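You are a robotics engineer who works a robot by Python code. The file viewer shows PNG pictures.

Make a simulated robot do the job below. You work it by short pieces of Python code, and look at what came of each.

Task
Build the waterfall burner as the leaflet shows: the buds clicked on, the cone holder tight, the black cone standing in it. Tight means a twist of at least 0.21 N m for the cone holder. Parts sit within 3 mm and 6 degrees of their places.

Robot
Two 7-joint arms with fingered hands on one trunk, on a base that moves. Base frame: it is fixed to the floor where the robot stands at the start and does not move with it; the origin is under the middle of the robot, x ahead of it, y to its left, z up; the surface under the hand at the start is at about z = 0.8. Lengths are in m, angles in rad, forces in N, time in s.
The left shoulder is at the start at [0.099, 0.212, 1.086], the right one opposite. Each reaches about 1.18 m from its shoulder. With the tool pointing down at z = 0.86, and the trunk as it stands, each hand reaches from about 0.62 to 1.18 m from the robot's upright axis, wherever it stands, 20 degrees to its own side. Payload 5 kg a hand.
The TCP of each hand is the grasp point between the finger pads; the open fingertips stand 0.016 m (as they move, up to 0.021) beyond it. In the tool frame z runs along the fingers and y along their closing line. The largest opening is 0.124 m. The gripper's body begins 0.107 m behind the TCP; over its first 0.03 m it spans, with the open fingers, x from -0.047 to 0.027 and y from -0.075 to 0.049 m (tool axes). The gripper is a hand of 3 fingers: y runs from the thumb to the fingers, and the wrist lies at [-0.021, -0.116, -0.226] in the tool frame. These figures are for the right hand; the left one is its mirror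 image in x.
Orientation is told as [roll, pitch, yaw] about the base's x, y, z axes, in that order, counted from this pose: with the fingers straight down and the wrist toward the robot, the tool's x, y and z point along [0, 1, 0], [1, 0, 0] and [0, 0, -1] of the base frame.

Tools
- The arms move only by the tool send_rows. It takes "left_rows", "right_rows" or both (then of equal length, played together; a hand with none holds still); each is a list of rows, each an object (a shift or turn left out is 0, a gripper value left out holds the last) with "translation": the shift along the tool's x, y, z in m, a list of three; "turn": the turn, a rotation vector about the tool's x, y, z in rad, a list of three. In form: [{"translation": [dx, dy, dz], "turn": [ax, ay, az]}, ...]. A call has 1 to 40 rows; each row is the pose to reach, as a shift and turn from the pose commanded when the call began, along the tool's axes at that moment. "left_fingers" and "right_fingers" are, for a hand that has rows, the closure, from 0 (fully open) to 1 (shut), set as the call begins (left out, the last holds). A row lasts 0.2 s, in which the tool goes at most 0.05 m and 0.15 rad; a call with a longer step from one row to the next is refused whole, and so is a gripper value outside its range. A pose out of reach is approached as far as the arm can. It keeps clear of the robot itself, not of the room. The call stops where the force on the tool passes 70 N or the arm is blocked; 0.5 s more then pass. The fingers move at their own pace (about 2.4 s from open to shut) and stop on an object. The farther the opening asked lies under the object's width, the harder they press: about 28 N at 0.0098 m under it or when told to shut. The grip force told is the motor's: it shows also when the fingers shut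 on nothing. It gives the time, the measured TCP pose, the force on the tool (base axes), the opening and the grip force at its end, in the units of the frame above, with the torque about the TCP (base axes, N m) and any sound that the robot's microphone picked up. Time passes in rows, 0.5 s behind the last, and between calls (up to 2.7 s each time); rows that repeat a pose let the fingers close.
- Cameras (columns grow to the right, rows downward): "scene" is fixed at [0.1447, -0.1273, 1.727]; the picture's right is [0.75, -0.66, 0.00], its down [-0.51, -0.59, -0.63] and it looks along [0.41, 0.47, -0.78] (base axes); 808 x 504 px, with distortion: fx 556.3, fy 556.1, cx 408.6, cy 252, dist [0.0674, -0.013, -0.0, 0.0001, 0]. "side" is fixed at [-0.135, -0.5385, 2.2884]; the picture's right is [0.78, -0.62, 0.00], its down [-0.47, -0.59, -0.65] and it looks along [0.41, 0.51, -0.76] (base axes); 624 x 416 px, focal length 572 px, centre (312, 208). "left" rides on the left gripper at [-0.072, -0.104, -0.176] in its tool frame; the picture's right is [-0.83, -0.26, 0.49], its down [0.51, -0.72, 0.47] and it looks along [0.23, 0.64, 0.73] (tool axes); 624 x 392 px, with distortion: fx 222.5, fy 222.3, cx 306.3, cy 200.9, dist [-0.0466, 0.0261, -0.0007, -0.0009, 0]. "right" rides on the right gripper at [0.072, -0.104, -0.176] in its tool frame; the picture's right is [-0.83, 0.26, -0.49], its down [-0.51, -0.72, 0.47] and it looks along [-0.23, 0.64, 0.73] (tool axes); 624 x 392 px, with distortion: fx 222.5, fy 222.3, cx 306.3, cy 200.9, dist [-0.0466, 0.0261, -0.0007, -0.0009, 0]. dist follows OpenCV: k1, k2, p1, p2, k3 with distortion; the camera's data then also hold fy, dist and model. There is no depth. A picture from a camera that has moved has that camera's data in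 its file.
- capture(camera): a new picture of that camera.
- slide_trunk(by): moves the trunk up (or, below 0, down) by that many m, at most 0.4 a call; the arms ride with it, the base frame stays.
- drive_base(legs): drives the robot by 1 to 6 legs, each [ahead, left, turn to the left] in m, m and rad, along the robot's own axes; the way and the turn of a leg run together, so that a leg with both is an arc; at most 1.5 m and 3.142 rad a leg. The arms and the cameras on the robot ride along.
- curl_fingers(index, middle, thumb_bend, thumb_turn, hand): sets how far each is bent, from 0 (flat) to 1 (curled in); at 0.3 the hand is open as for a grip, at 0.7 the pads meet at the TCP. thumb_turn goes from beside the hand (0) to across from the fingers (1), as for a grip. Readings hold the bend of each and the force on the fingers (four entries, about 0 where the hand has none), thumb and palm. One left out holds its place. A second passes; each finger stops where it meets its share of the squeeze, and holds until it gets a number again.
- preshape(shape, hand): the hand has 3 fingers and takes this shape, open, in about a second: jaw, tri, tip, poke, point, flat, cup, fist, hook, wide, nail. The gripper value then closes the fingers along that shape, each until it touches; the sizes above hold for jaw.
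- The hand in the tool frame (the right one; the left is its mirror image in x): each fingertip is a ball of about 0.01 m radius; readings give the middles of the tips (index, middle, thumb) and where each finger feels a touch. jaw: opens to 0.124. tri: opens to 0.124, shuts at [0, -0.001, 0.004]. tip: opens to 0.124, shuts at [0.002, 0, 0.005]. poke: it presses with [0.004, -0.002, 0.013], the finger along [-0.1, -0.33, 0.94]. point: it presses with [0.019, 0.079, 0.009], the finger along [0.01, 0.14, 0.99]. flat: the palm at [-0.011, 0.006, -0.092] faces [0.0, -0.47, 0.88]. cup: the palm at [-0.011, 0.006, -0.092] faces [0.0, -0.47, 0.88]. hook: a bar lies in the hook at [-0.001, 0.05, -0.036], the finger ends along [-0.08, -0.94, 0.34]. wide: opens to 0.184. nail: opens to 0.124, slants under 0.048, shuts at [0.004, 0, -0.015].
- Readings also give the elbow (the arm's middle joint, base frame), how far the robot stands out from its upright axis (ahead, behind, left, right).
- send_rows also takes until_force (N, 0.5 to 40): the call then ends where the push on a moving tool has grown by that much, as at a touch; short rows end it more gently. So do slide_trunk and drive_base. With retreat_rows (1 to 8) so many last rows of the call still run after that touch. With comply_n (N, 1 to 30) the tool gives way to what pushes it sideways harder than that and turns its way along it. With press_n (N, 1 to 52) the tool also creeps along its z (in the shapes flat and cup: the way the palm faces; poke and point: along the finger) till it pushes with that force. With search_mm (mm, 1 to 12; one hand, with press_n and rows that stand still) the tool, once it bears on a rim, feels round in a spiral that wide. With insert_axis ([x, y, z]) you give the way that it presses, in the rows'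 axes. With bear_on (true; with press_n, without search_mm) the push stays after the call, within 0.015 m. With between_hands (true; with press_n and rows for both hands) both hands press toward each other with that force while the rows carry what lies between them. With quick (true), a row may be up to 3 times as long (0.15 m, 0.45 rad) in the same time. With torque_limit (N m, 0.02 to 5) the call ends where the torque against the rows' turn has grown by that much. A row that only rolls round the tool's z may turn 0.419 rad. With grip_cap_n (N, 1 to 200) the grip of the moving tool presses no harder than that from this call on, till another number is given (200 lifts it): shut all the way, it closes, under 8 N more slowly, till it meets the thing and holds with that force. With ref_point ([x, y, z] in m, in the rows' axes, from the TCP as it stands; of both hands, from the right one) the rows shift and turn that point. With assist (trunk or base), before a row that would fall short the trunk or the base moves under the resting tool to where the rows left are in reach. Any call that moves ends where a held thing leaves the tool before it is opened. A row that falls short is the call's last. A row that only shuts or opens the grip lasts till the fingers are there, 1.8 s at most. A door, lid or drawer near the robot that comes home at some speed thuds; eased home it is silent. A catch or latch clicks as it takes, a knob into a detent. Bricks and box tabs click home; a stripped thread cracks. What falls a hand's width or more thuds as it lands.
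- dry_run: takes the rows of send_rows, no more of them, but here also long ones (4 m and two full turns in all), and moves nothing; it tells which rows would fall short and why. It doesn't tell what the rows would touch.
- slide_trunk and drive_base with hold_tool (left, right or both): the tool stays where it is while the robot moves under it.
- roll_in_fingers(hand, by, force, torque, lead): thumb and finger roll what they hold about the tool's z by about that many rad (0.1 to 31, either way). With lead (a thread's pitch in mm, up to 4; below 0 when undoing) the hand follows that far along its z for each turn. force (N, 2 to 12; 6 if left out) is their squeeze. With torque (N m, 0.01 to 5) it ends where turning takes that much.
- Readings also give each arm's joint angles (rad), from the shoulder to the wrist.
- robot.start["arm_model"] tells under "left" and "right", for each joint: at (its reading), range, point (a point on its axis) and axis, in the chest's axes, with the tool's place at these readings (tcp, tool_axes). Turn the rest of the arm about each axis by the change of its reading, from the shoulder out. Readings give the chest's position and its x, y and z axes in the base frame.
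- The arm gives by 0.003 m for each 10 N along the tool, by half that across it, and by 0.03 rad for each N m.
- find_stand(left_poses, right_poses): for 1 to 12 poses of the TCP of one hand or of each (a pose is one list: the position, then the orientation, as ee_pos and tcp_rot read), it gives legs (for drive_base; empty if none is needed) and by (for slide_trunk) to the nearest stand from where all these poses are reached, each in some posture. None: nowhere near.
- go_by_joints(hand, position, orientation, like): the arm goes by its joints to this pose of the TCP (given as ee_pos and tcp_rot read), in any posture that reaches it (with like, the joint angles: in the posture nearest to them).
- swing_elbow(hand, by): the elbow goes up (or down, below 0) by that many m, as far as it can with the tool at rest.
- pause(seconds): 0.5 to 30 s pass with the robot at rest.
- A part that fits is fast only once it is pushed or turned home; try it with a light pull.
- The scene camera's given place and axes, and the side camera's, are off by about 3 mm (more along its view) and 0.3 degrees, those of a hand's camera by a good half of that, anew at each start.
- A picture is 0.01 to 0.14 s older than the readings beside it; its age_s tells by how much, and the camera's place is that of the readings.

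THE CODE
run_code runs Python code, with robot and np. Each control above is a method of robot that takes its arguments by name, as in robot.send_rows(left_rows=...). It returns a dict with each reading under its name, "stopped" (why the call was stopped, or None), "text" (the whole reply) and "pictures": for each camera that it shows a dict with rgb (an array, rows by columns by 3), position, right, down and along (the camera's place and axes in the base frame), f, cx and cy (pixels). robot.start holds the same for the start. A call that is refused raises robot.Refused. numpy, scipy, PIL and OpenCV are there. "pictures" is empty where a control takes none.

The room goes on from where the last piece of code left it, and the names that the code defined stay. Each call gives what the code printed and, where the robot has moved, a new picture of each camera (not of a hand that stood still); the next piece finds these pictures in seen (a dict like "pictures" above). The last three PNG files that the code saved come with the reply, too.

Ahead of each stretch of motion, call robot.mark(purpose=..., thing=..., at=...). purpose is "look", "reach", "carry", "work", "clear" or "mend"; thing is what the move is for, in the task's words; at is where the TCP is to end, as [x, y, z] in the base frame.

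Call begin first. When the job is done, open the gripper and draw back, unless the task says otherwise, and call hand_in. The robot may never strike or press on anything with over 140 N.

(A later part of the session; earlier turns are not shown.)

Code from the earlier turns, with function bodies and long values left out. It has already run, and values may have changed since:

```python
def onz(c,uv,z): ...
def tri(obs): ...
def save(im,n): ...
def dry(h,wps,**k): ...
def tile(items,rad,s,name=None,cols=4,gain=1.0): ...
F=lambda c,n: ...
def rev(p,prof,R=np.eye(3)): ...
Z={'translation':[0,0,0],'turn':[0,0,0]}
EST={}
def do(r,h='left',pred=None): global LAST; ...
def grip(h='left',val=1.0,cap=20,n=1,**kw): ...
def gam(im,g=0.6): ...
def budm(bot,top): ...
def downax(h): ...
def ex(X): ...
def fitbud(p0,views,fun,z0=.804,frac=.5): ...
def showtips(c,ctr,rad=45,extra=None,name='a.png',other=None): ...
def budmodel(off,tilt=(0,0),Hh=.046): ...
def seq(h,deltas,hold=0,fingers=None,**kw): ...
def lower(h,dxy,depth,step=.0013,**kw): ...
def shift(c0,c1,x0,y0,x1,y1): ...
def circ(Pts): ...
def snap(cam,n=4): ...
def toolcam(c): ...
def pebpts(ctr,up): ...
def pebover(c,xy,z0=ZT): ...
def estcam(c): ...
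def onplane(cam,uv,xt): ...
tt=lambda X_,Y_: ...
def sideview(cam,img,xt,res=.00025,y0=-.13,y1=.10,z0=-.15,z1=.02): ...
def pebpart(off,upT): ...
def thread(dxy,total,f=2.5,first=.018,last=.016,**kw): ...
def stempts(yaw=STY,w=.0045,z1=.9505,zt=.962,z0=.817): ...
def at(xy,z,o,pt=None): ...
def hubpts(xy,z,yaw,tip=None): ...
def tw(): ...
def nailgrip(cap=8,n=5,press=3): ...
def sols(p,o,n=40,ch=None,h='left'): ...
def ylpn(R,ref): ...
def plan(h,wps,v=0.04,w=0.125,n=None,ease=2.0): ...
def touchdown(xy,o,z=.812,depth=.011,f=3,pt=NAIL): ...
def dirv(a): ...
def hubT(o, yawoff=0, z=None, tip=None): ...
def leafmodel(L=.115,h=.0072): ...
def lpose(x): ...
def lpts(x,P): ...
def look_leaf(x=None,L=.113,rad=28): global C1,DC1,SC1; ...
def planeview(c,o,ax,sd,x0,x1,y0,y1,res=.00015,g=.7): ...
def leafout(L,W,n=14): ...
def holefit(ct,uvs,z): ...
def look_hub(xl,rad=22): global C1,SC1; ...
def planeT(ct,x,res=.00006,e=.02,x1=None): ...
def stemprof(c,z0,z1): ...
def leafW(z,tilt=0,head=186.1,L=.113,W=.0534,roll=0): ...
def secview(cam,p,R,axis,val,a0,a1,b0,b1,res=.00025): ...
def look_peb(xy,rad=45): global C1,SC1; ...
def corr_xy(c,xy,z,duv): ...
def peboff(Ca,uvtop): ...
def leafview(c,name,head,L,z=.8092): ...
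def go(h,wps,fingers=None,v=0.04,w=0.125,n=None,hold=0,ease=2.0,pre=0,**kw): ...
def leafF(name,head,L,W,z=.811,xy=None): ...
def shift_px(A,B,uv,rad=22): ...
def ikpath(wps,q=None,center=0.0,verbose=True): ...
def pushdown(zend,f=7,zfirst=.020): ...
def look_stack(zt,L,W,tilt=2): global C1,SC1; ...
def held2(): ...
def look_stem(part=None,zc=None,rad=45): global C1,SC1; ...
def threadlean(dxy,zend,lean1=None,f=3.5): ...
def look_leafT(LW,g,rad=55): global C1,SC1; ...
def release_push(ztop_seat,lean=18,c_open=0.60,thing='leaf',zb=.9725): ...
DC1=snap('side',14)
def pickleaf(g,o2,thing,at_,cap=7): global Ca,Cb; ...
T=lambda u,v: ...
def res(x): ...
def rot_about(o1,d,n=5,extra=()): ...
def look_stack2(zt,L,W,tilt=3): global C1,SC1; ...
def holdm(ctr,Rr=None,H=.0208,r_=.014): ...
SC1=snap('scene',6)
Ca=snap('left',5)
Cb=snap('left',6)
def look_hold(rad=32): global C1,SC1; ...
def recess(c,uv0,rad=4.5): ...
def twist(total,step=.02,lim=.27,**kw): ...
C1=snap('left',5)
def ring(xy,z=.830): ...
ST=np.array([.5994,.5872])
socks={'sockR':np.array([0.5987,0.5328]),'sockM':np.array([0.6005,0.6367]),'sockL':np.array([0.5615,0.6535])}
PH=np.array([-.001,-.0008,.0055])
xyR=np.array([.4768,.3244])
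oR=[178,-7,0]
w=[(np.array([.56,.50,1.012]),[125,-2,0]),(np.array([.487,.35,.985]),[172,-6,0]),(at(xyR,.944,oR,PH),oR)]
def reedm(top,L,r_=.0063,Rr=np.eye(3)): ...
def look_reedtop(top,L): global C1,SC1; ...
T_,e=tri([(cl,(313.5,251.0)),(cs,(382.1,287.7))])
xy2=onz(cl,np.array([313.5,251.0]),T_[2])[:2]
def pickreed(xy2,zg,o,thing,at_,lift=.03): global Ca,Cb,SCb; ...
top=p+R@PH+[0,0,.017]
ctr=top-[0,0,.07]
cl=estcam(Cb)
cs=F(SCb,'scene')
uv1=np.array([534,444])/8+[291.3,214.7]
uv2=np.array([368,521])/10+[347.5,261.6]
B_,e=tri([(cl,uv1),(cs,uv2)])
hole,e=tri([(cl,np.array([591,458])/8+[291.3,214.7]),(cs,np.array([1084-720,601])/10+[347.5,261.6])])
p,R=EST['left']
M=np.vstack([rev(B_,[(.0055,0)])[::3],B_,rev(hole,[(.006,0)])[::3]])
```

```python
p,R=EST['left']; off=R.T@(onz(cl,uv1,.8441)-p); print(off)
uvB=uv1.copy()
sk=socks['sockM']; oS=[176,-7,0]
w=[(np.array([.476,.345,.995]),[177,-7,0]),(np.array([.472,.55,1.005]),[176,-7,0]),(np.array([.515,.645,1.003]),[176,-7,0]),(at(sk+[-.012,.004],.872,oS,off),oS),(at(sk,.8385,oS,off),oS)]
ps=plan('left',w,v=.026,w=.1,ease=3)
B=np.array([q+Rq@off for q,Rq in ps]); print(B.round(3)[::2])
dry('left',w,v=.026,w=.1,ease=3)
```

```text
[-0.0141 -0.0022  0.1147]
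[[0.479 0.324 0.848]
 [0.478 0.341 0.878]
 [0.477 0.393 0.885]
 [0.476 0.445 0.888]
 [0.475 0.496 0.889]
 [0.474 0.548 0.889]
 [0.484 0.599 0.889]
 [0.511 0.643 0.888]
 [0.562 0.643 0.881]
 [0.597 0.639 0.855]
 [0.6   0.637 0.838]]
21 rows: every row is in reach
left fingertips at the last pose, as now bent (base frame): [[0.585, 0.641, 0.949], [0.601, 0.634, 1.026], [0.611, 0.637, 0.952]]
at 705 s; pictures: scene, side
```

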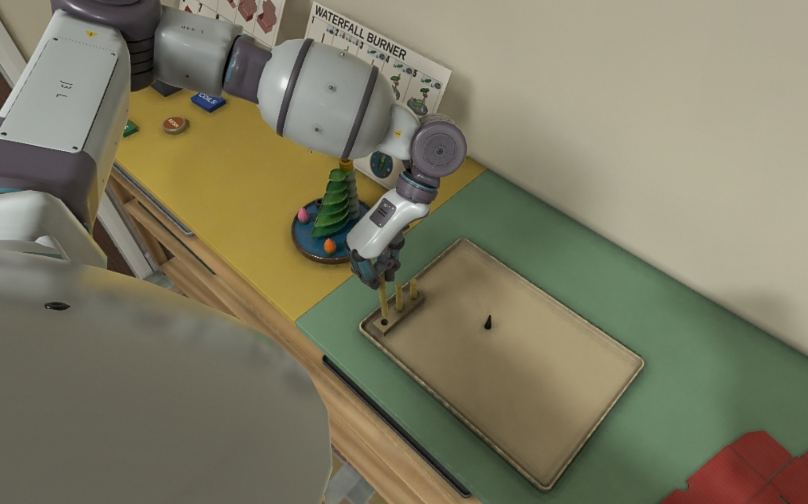

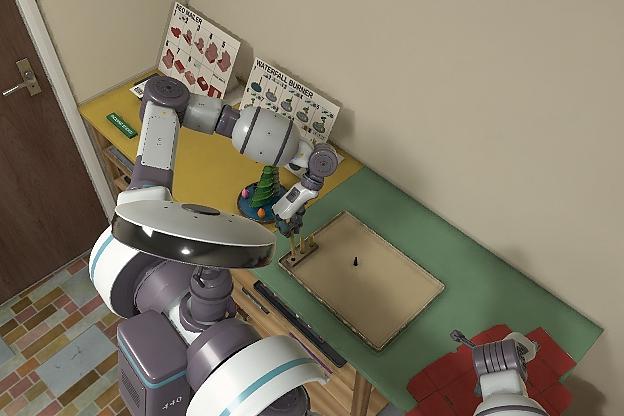

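```python
r=go('left',w,v=.026,w=.1,ease=3,hold=1); tw()
def look_sock(sk,rad=16,zs=.830):
    global C1,SC1,DC1
    C1=snap('left',6); SC1=snap('scene',10); cl=estcam(C1); cs=F(SC1,'scene'); p,R=EST['left']; B=p+R@off
    M=np.vstack([rev(B,[(.0057,0)])[::3],B,ring(sk,zs)]); ctr=np.r_[sk,zs+.005]
    save(gam(tile([(cl,ctr,None,rad),(cl,ctr,M,rad),(cs,ctr,None,rad),(cs,ctr,M,rad)],rad,280/rad,None,cols=2),.6),'a.png'); print('bottom - socket',B-np.r_[sk,0])
look_sock(sk)
```

```text
t 709.4 stopped: None | left [0.5978 0.6388 0.9537] [176.12  -6.99   0.06] F [0.5, 0.4, 0.8] T [0.0, 0.0, -0.03] w 0.0085 g 10.1
   tips [[-0.0024, 0.0128, 0.0047], [0.0121, -0.004, -0.0714], [0.0, -0.014, 0.0031]] ff [8.0, 0.0, 0.0, 0.0, 8.0, 0.1] bend [0.67, 1.0, 0.68, 1.0] q [1.861, 1.054, -2.026, 1.122, -1.286, 1.845, -0.089] elb [0.2995, 0.6122, 1.3365]
   >> left_touch: [[-0.0022, 0.0062, 0.0052], -, [-0.0011, -0.0054, 0.0026]]
   touch world [[0.592, 0.6398, 0.9485], None, [0.6035, 0.6382, 0.9512]] tips z [0.9489 0.9508]
bottom - socket [-0.0002  0.001   0.8383]
at 709 s; pictures: scene, left, side, a.png
```

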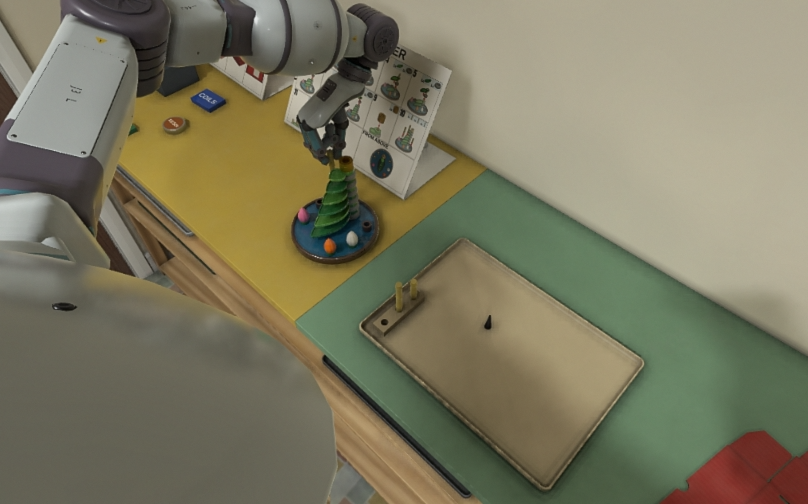

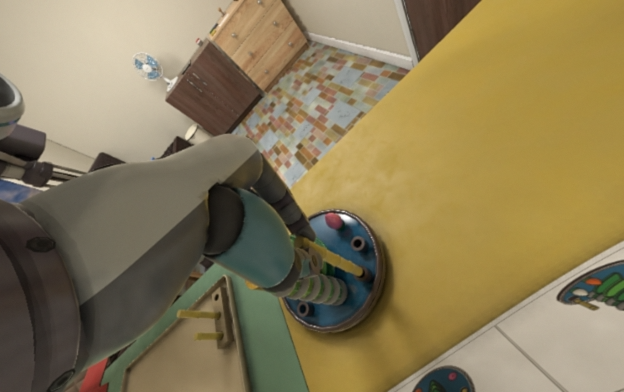

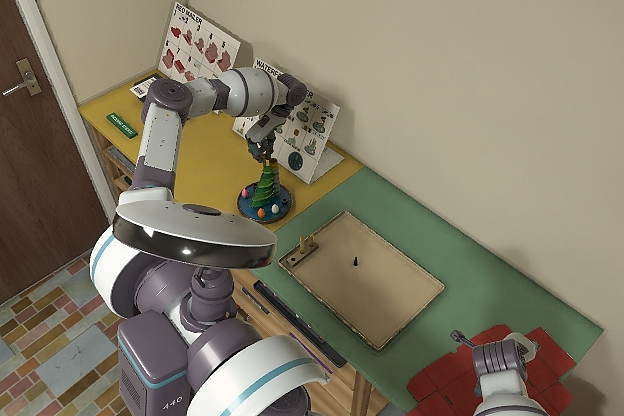

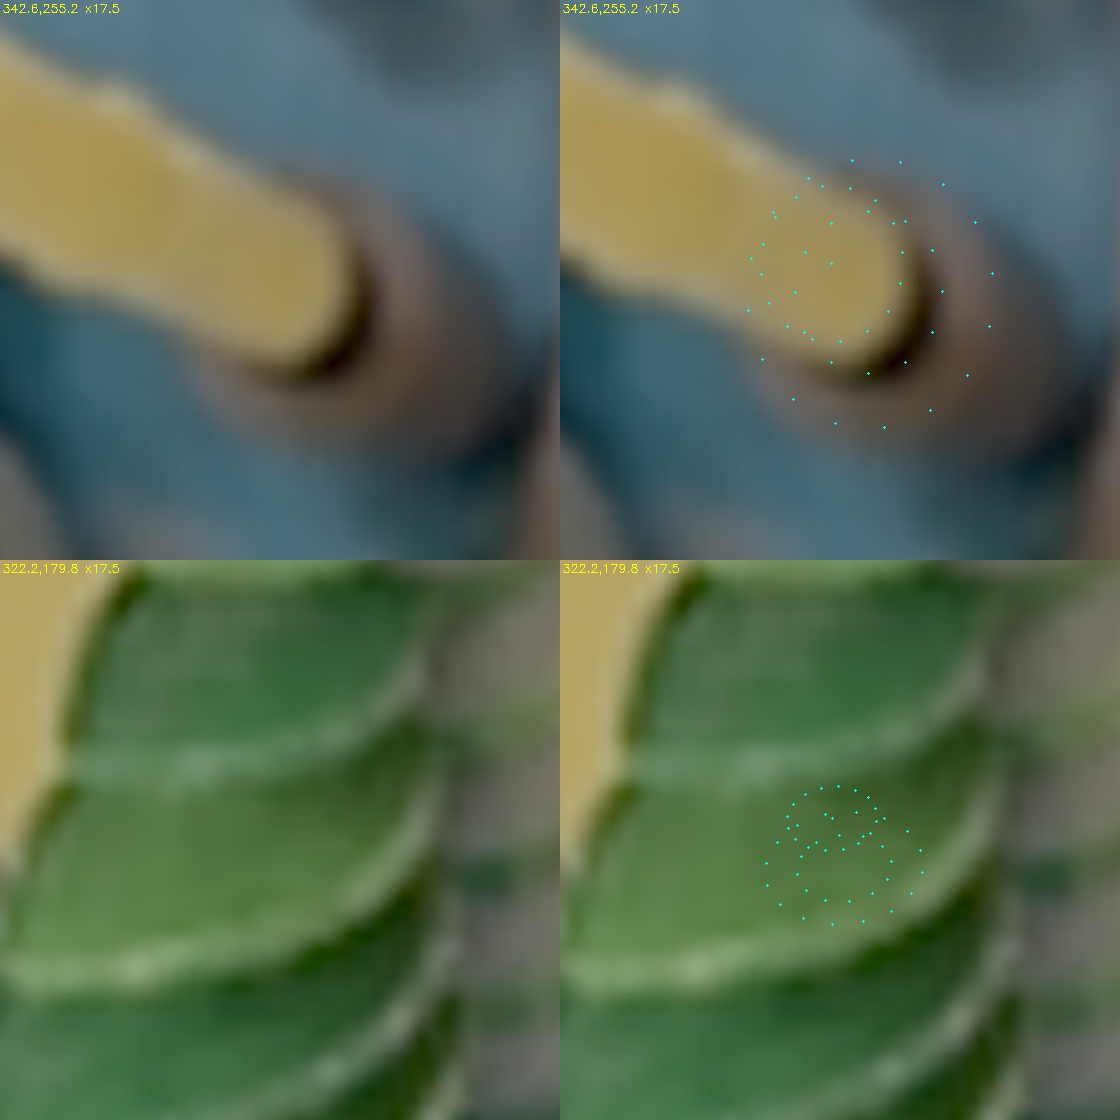

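```python
cl=estcam(C1); o_=np.array([342.6,255.2])
Bq=onz(cl,np.array([283,283])/17.5+o_,.8383)
for zs in (.829,.830,.832):
    Sq=onz(cl,np.array([305,305])/17.5+o_,zs); print(zs,Sq,(Sq-Bq)[:2]*1000)
M=np.vstack([rev(Bq,[(.0057,0)])[::2],rev(onz(cl,np.array([305,305])/17.5+o_,.830),[(.0062,0)])[::2]])
p,R=EST['left']
save(gam(np.hstack([tile([(cl,np.r_[sk,.835],M,16)],16,17.5),tile([(cl,np.r_[socks['sockL'],.83],ring(socks['sockL']),16)],16,17.5),tile([(cl,np.r_[socks['sockR'],.83],ring(socks['sockR']),16)],16,17.5)]),.6),'a.png')
```

```text
0.829 [0.6009 0.6357 0.829 ] [-1.1712 -2.1006]
0.83 [0.6013 0.636  0.83  ] [-0.8025 -1.7977]
0.832 [0.602  0.6366 0.832 ] [-0.065  -1.1919]
at 709 s; pictures: a.png
```

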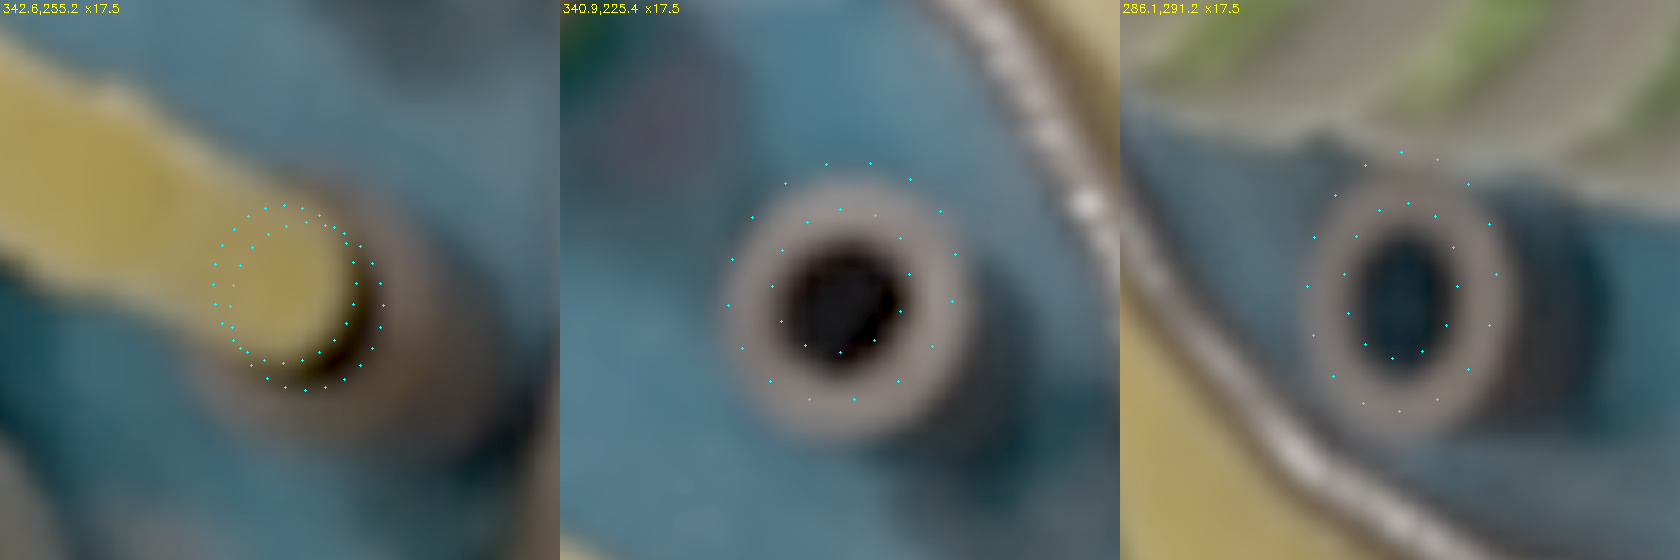

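```python
Sq=onz(cl,np.array([312,316])/17.5+o_,.8312); d=Sq-Bq; d[2]=0; print(d)
p,R=EST['left']; off=R.T@(Bq-p)
def insert(d,gap,depth=.018,f=2.6):
    zs=np.r_[.0005,np.linspace(.0015,gap-.002,3)]; zs=np.r_[zs,zs[-1]+np.arange(1,7)*.0008]; n=int(np.ceil((gap+depth-zs[-1])/.0016)); zs=np.r_[zs,zs[-1]+np.arange(1,n+1)*.0016]
    r=seq('left',[d+[0,0,-z] for z in zs],until_force=f); tw(); return r
r=insert(d+[0,.0002,0],.0071)
look_sock(sk)
```

```text
[ 0.0006 -0.0013  0.    ]
t 714.1 stopped: stopped in row 20 (left hand): the force on the tool changed by as much as was asked; the commanded pose now lies on the row's line, as far along as the tool got | left [0.5979 0.6356 0.9319] [176.11  -6.99   0.12] F [0.9, -0.6, 1.3] T [-0.01, -0.01, 0.02] w 0.0086 g 9.7
   tips [[-0.0024, 0.0128, 0.0047], [0.0121, -0.004, -0.0714], [0.0, -0.014, 0.0031]] ff [8.5, 0.0, 0.0, 0.1, 8.6, 0.0] bend [0.67, 1.0, 0.68, 1.0] q [1.822, 1.037, -2.021, 1.1, -1.286, 1.815, -0.098] elb [0.3045, 0.6076, 1.327]
   >> left_touch: [[-0.0015, 0.0057, 0.0055], -, [-0.0014, -0.0052, 0.0024]]
   >> stopped in row 20 (left hand): the force on the tool changed by as much as was asked; the commanded pose now lies on the row's line, as far along as the tool got
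   touch world [[0.5923, 0.6368, 0.9262], None, [0.6032, 0.6363, 0.9294]] tips z [0.9269 0.9289]
bottom - socket [ 0.0016 -0.0011  0.8163]
at 714 s; pictures: scene, left, side, a.png
```

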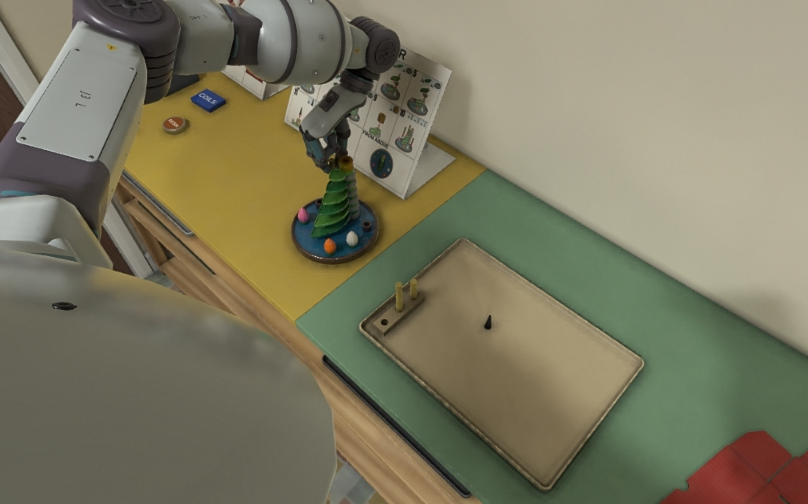

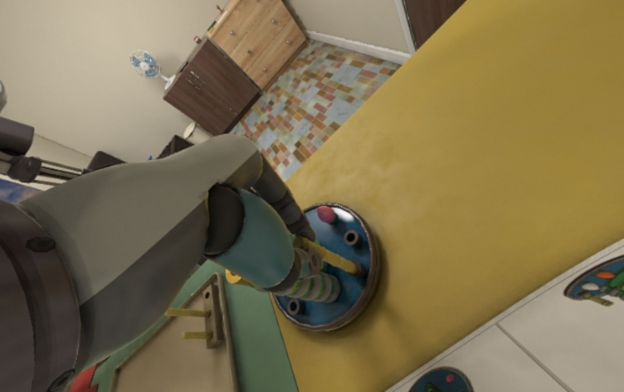

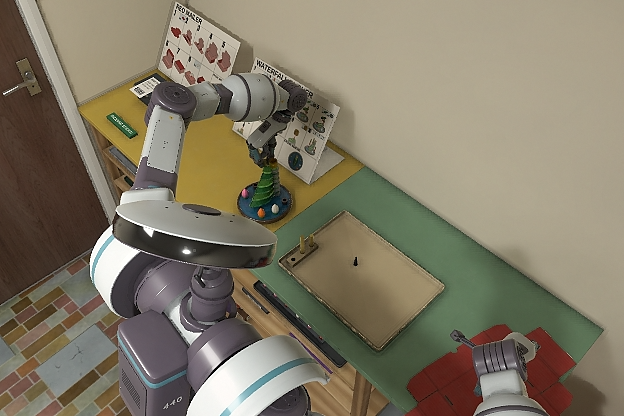

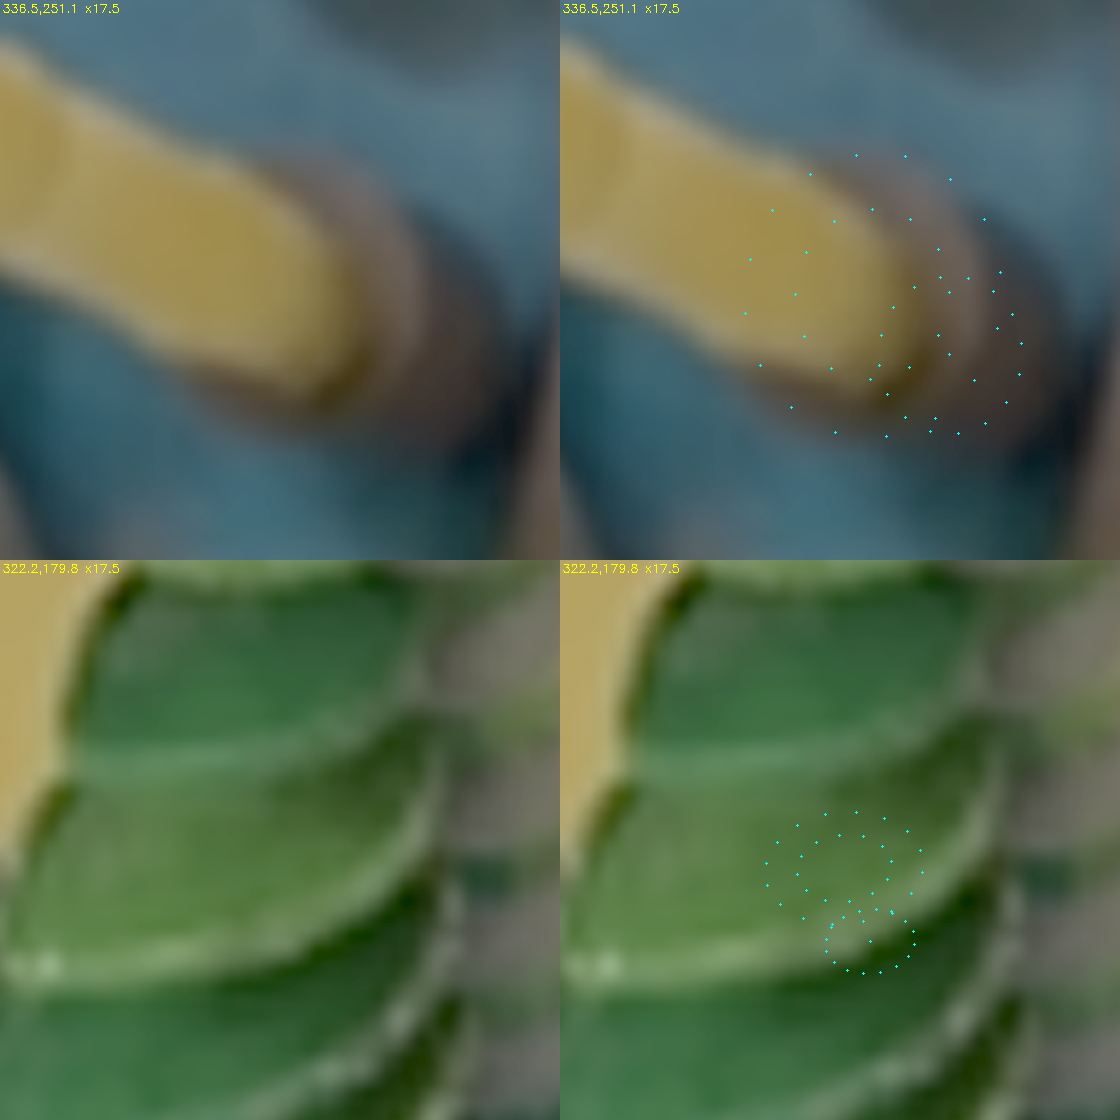

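```python
p,R=EST['left']; z0=p[2]
robot.mark(purpose='work',thing='long reed',at=p.round(4).tolist())
r=do(robot.send_rows(left_rows=[Z]*5,press_n=5,insert_axis=downax('left'))); tw()
p,R=EST['left']; print('sank',z0-p[2],'bottom',p+R@off)
Cp=snap('left',6)
save(gam(tile([(C1,(330,256),None),(Cp,(330,256),None)],45,7,None,cols=2),.7),'a.png')
```

```text
t 715.2 stopped: None | left [0.5981 0.6356 0.9315] [176.11  -6.99   0.12] F [0.2, 0.3, 4.5] T [0.03, 0.05, -0.03] w 0.0086 g 10.4
   tips [[-0.0024, 0.0128, 0.0047], [0.0121, -0.004, -0.0714], [0.0, -0.014, 0.0031]] ff [8.7, 0.0, 0.0, 0.0, 8.9, 0.0] bend [0.67, 1.0, 0.68, 1.0] q [1.819, 1.035, -2.021, 1.096, -1.286, 1.813, -0.099] elb [0.3083, 0.6051, 1.3231]
   >> left_mean force: [-0.23, -0.21, 3.38]
   >> left_touch: [[-0.002, 0.0058, 0.0057], -, [-0.0002, -0.0048, 0.003]]
   touch world [[0.5924, 0.6373, 0.9256], None, [0.6029, 0.6351, 0.9285]] tips z [0.9265 0.9285]
sank 0.00039999999999995595 bottom [0.6023 0.6356 0.8159]
at 715 s; pictures: scene, side, a.png
```

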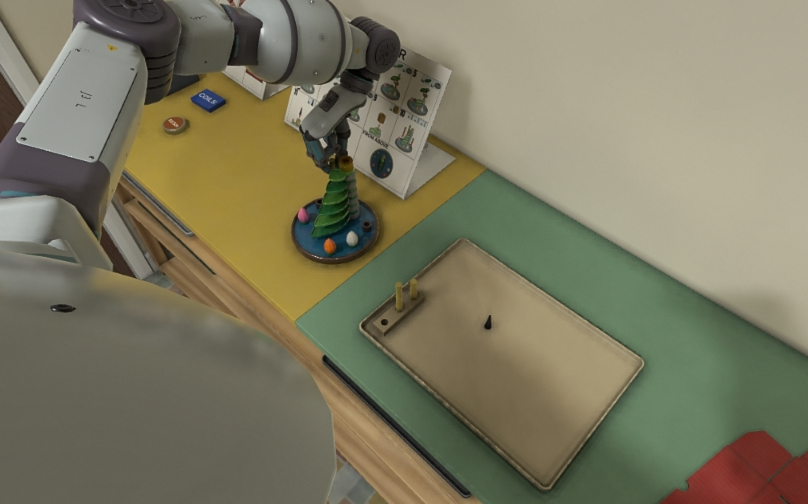

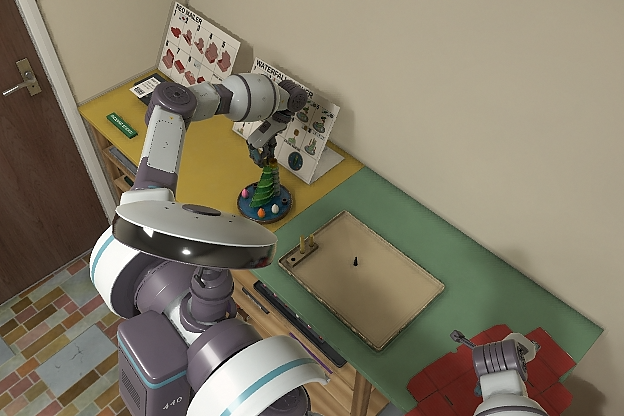

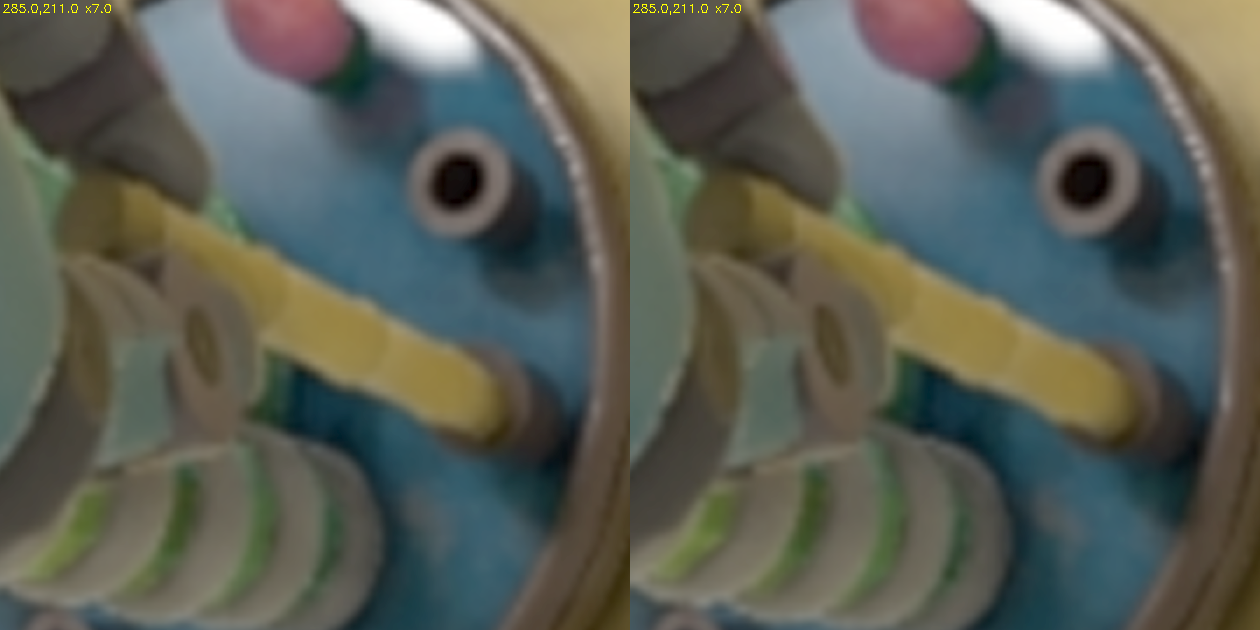

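```python
p,R=EST['left']
robot.mark(purpose='clear',thing='long reed',at=[.595,.636,1.0])
r=go('left',[(p+[0,0,.04],[176,-7,0]),(np.array([.594,.636,1.002]),[178,-7,0])],fingers=0.79,v=.016,ease=1.5,pre=2)
Cs=snap('left',5)
xyR=np.array([.517,.3284]); oR=[215,-7,0]
robot.mark(purpose='reach',thing='medium reed',at=at(xyR,.885,oR,PH).round(4).tolist())
w=[(np.array([.555,.56,1.005]),[190,-7,0]),(np.array([.521,.355,.965]),[212,-7,0]),(at(xyR,.917,oR,PH),oR)]
r=go('left',w,v=.036,w=.125,ease=2.5,hold=1)
look_reedtop(np.r_[xyR,.902],.0834)
save(gam(tile([(Cs,(335,262),None)],60,5),.7),'b.png')
```

```text
t 719.3 stopped: None | left [0.5942 0.6373 1.0001] [177.85  -6.88  -0.06] F [0.1, 0.8, -0.1] T [0.02, 0.01, -0.04] w 0.0262 g 0.0
   tips [[-0.0019, 0.0231, 0.0046], [0.0129, -0.0042, -0.0564], [-0.0001, -0.0248, 0.0031]] ff [0.0, 0.1, 0.0, 0.0, 0.0, 0.1] bend [0.6, 0.93, 0.62, 1.0] q [1.911, 1.089, -1.984, 1.164, -1.29, 1.922, -0.033] elb [0.2843, 0.6203, 1.3537]
t 722.2 stopped: None | left [0.5167 0.3279 0.9196] [-145.09   -6.82    0.17] F [0.2, 0.4, 0.7] T [0.04, 0.0, 0.0] w 0.0262 g 0.1
   tips [[-0.0019, 0.0231, 0.0046], [0.0129, -0.0042, -0.0564], [-0.0001, -0.0248, 0.0031]] ff [0.0, 0.0, 0.1, 0.0, 0.0, 0.0] bend [0.6, 0.93, 0.62, 1.0] q [1.817, 1.117, -1.977, 1.782, -0.997, 1.318, 1.028] elb [0.2719, 0.6257, 1.3265]
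at 722 s; pictures: scene, left, side, a.png, b.png
```

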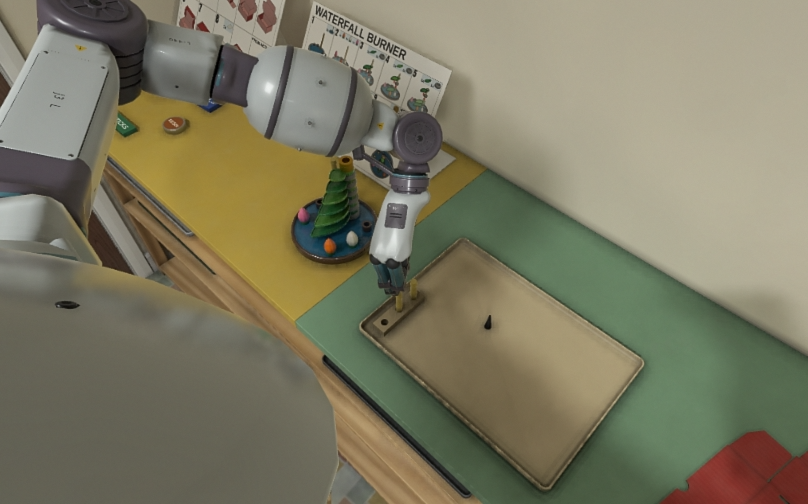

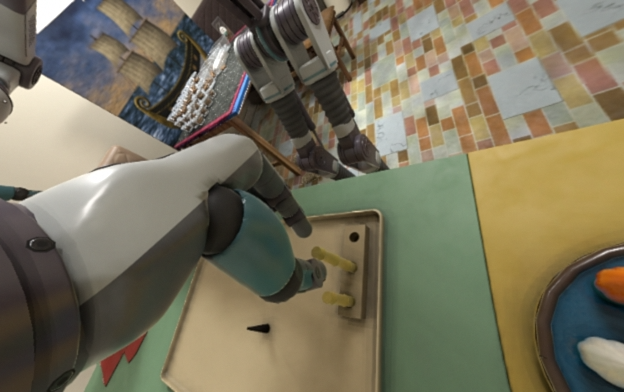

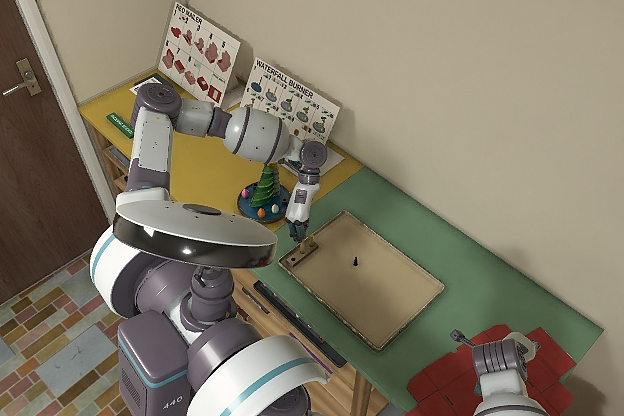

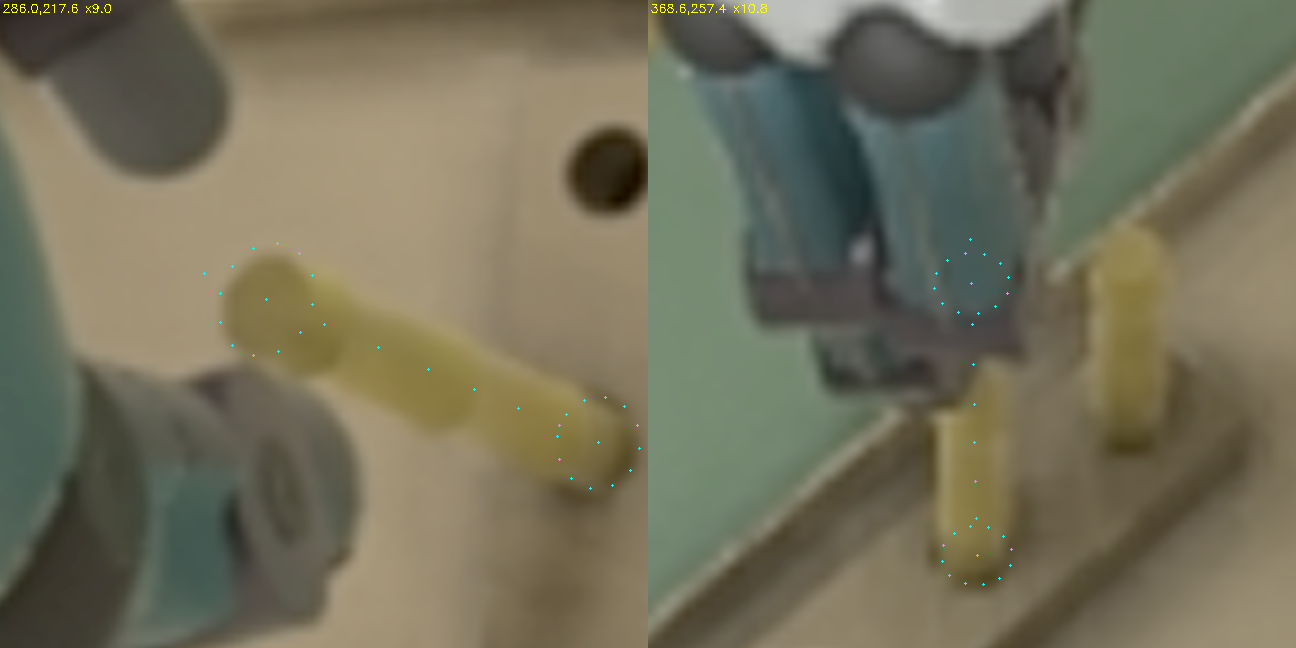

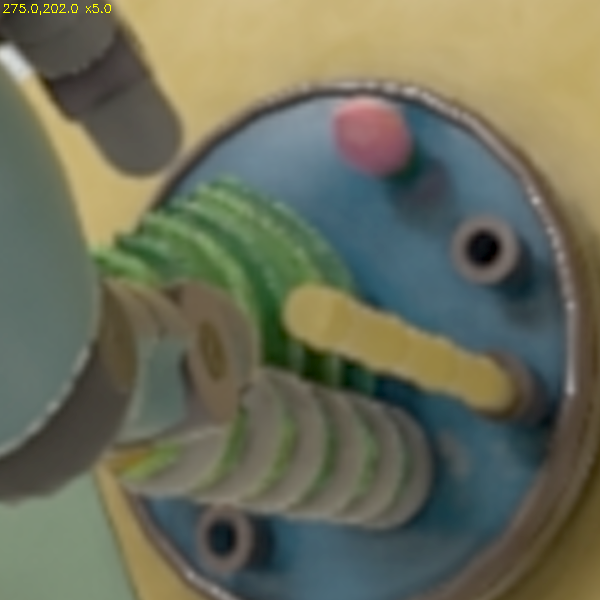

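```python
cl=estcam(C1); xy2=onz(cl,np.array([268,305])/9+[286.0,217.6],.9012)[:2]; print(xy2)
pickreed(xy2,.8845,oR,'medium reed',[.5615,.6535,.90],lift=.04)
p,R=EST['left']; pa,Ra=Ca['est']; off=Ra.T@(np.r_[xy2,.8046]-pa); print(off)
B_=p+R@off; M=np.vstack([rev(B_,[(.0057,0)])[::3],B_]); cl=estcam(Cb); cs=F(SCb,'scene')
save(gam(tile([(cl,B_,None,16),(cl,B_,M,16),(cs,B_,M,16)],16,15,None,cols=3),.8),'a.png')
```

```text
[0.5175 0.3283]
t 724.2 stopped: None | left [0.5176 0.3269 0.8919] [-145.09   -6.93    0.17] F [1.4, 0.1, 0.2] T [-0.01, -0.01, 0.0] w 0.0262 g 0.1
   tips [[-0.0019, 0.0231, 0.0046], [0.0129, -0.0042, -0.0564], [-0.0001, -0.0248, 0.0031]] ff [0.0, 0.1, 0.0, 0.0, 0.0, 0.1] bend [0.6, 0.93, 0.62, 1.0] q [1.77, 1.096, -1.979, 1.751, -1.009, 1.283, 1.0] elb [0.2779, 0.6236, 1.3128]
   touch world [] tips z [0.8862 0.8879]
t 726.2 stopped: None | left [0.5175 0.3269 0.8919] [-145.08   -6.93    0.06] F [-0.4, 0.0, 0.0] T [0.0, 0.0, 0.0] w 0.0109 g 9.7
   tips [[-0.0029, 0.0117, 0.0045], [0.0135, -0.0042, -0.0682], [-0.0004, -0.0143, 0.003]] ff [8.2, 0.0, 0.0, 0.1, 8.0, 0.0] bend [0.68, 0.99, 0.66, 1.0] q [1.77, 1.096, -1.979, 1.751, -1.009, 1.283, 1.0] elb [0.2779, 0.6236, 1.3128]
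   >> left_mean force: [-0.05, -0.11, 0.27]
   >> left_touch: [[-0.0015, 0.0059, 0.0052], -, [-0.0026, -0.007, 0.0026]]
   touch world [[0.5121, 0.3244, 0.8861], None, [0.5218, 0.3329, 0.8886]] tips z [0.8866 0.8884]
t 728.4 stopped: None | left [0.518  0.3281 0.9316] [-144.89   -7.16   -0.06] F [-0.4, 0.8, 0.4] T [-0.01, -0.02, 0.01] w 0.0109 g 10.0
   tips [[-0.0029, 0.0117, 0.0045], [0.0129, -0.0034, -0.0702], [-0.0004, -0.0143, 0.003]] ff [8.3, 0.0, 0.0, 0.0, 8.1, 0.0] bend [0.68, 1.0, 0.66, 1.0] q [1.827, 1.124, -1.97, 1.789, -0.988, 1.328, 1.035] elb [0.2722, 0.6298, 1.3302]
   >> left_touch: [[-0.0019, 0.0062, 0.0051], -, [-0.0022, -0.0073, 0.0027]]
   touch world [[0.5119, 0.3251, 0.9262], None, [0.5226, 0.3333, 0.9286]] tips z [0.9267 0.9285]
[-0.0114 -0.0007  0.0861]
at 728 s; pictures: scene, left, side, a.png
```

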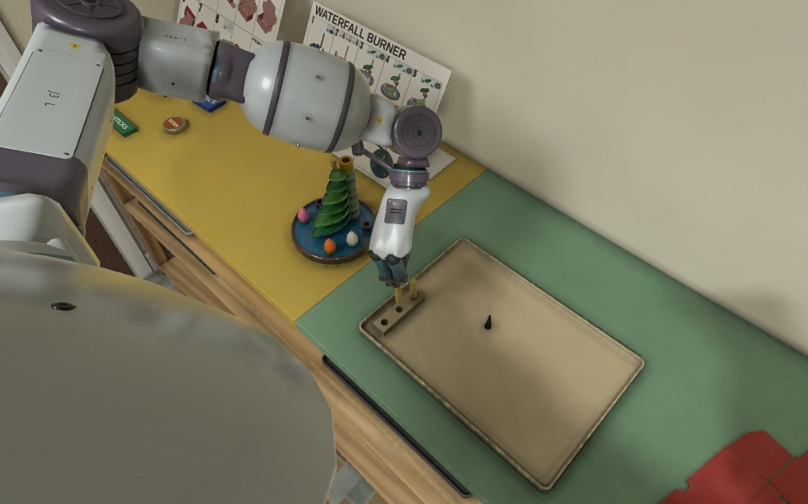

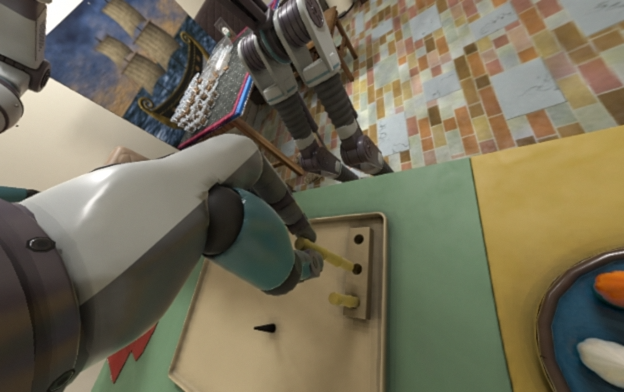

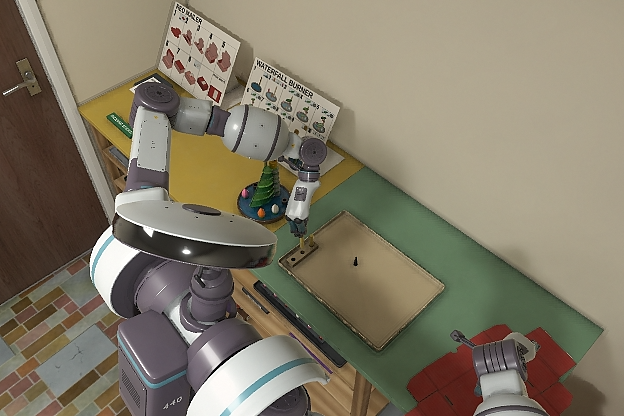

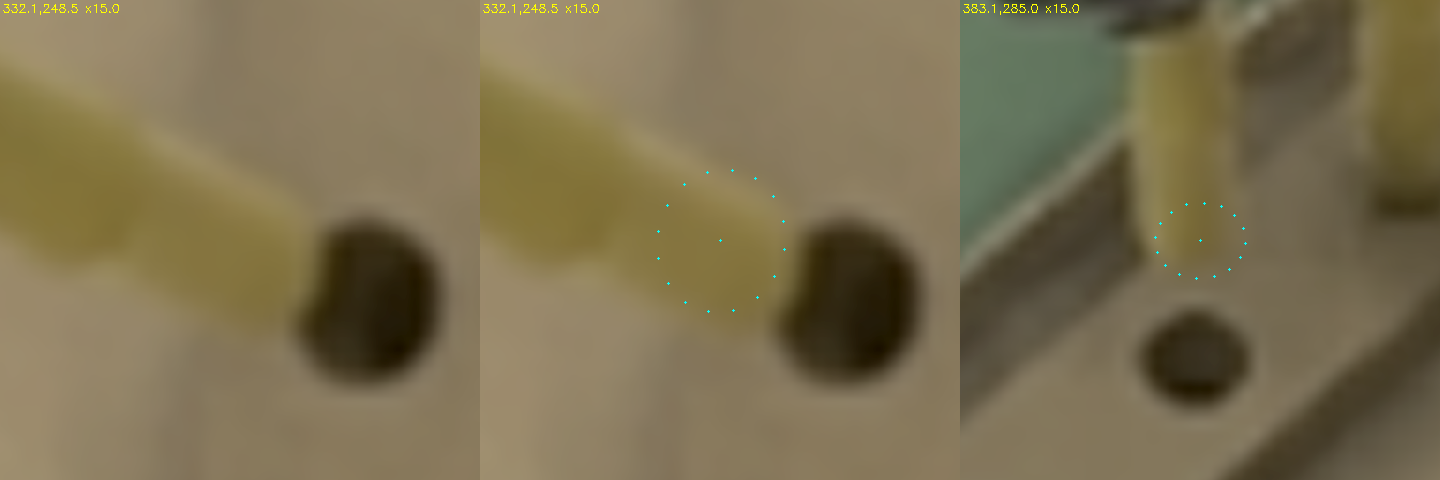

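```python
p,R=EST['left']; off=R.T@(onz(cl,np.array([260,264])/15+[332.1,248.5],B_[2])-p); print(off)
sk=socks['sockL']; oS=[215,-7,0]
w=[(np.array([.510,.35,.968]),[215,-7,0]),(np.array([.474,.55,.977]),[215,-7,0]),(np.array([.505,.645,.976]),[215,-7,0]),(at(sk+[-.008,.001],.868,oS,off),oS),(at(sk+[.001,-.0005],.8385,oS,off),oS)]
r=go('left',w,v=.026,w=.1,ease=3,hold=1); tw()
look_sock(sk)
```

```text
[-0.0123 -0.0032  0.086 ]
t 732.8 stopped: None | left [0.5594 0.6493 0.9236] [-144.89   -7.16   -0.12] F [0.9, -0.2, -0.2] T [0.01, 0.03, -0.01] w 0.0109 g 10.0
   tips [[-0.0029, 0.0117, 0.0045], [0.0129, -0.0034, -0.0702], [-0.0016, -0.0151, 0.003]] ff [8.1, 0.0, 0.0, 0.0, 8.1, 0.0] bend [0.68, 1.0, 0.66, 1.0] q [1.782, 1.169, -1.983, 1.089, -0.977, 1.7, 0.396] elb [0.2495, 0.6402, 1.3187]
   >> left_touch: [[-0.0022, 0.0065, 0.005], -, [-0.0028, -0.0076, 0.0022]]
   touch world [[0.5539, 0.6471, 0.9192], None, [0.5649, 0.6559, 0.9219]] tips z [0.9197 0.9213]
bottom - socket [ 0.0003 -0.0009  0.8376]
at 733 s; pictures: scene, left, side, a.png
```

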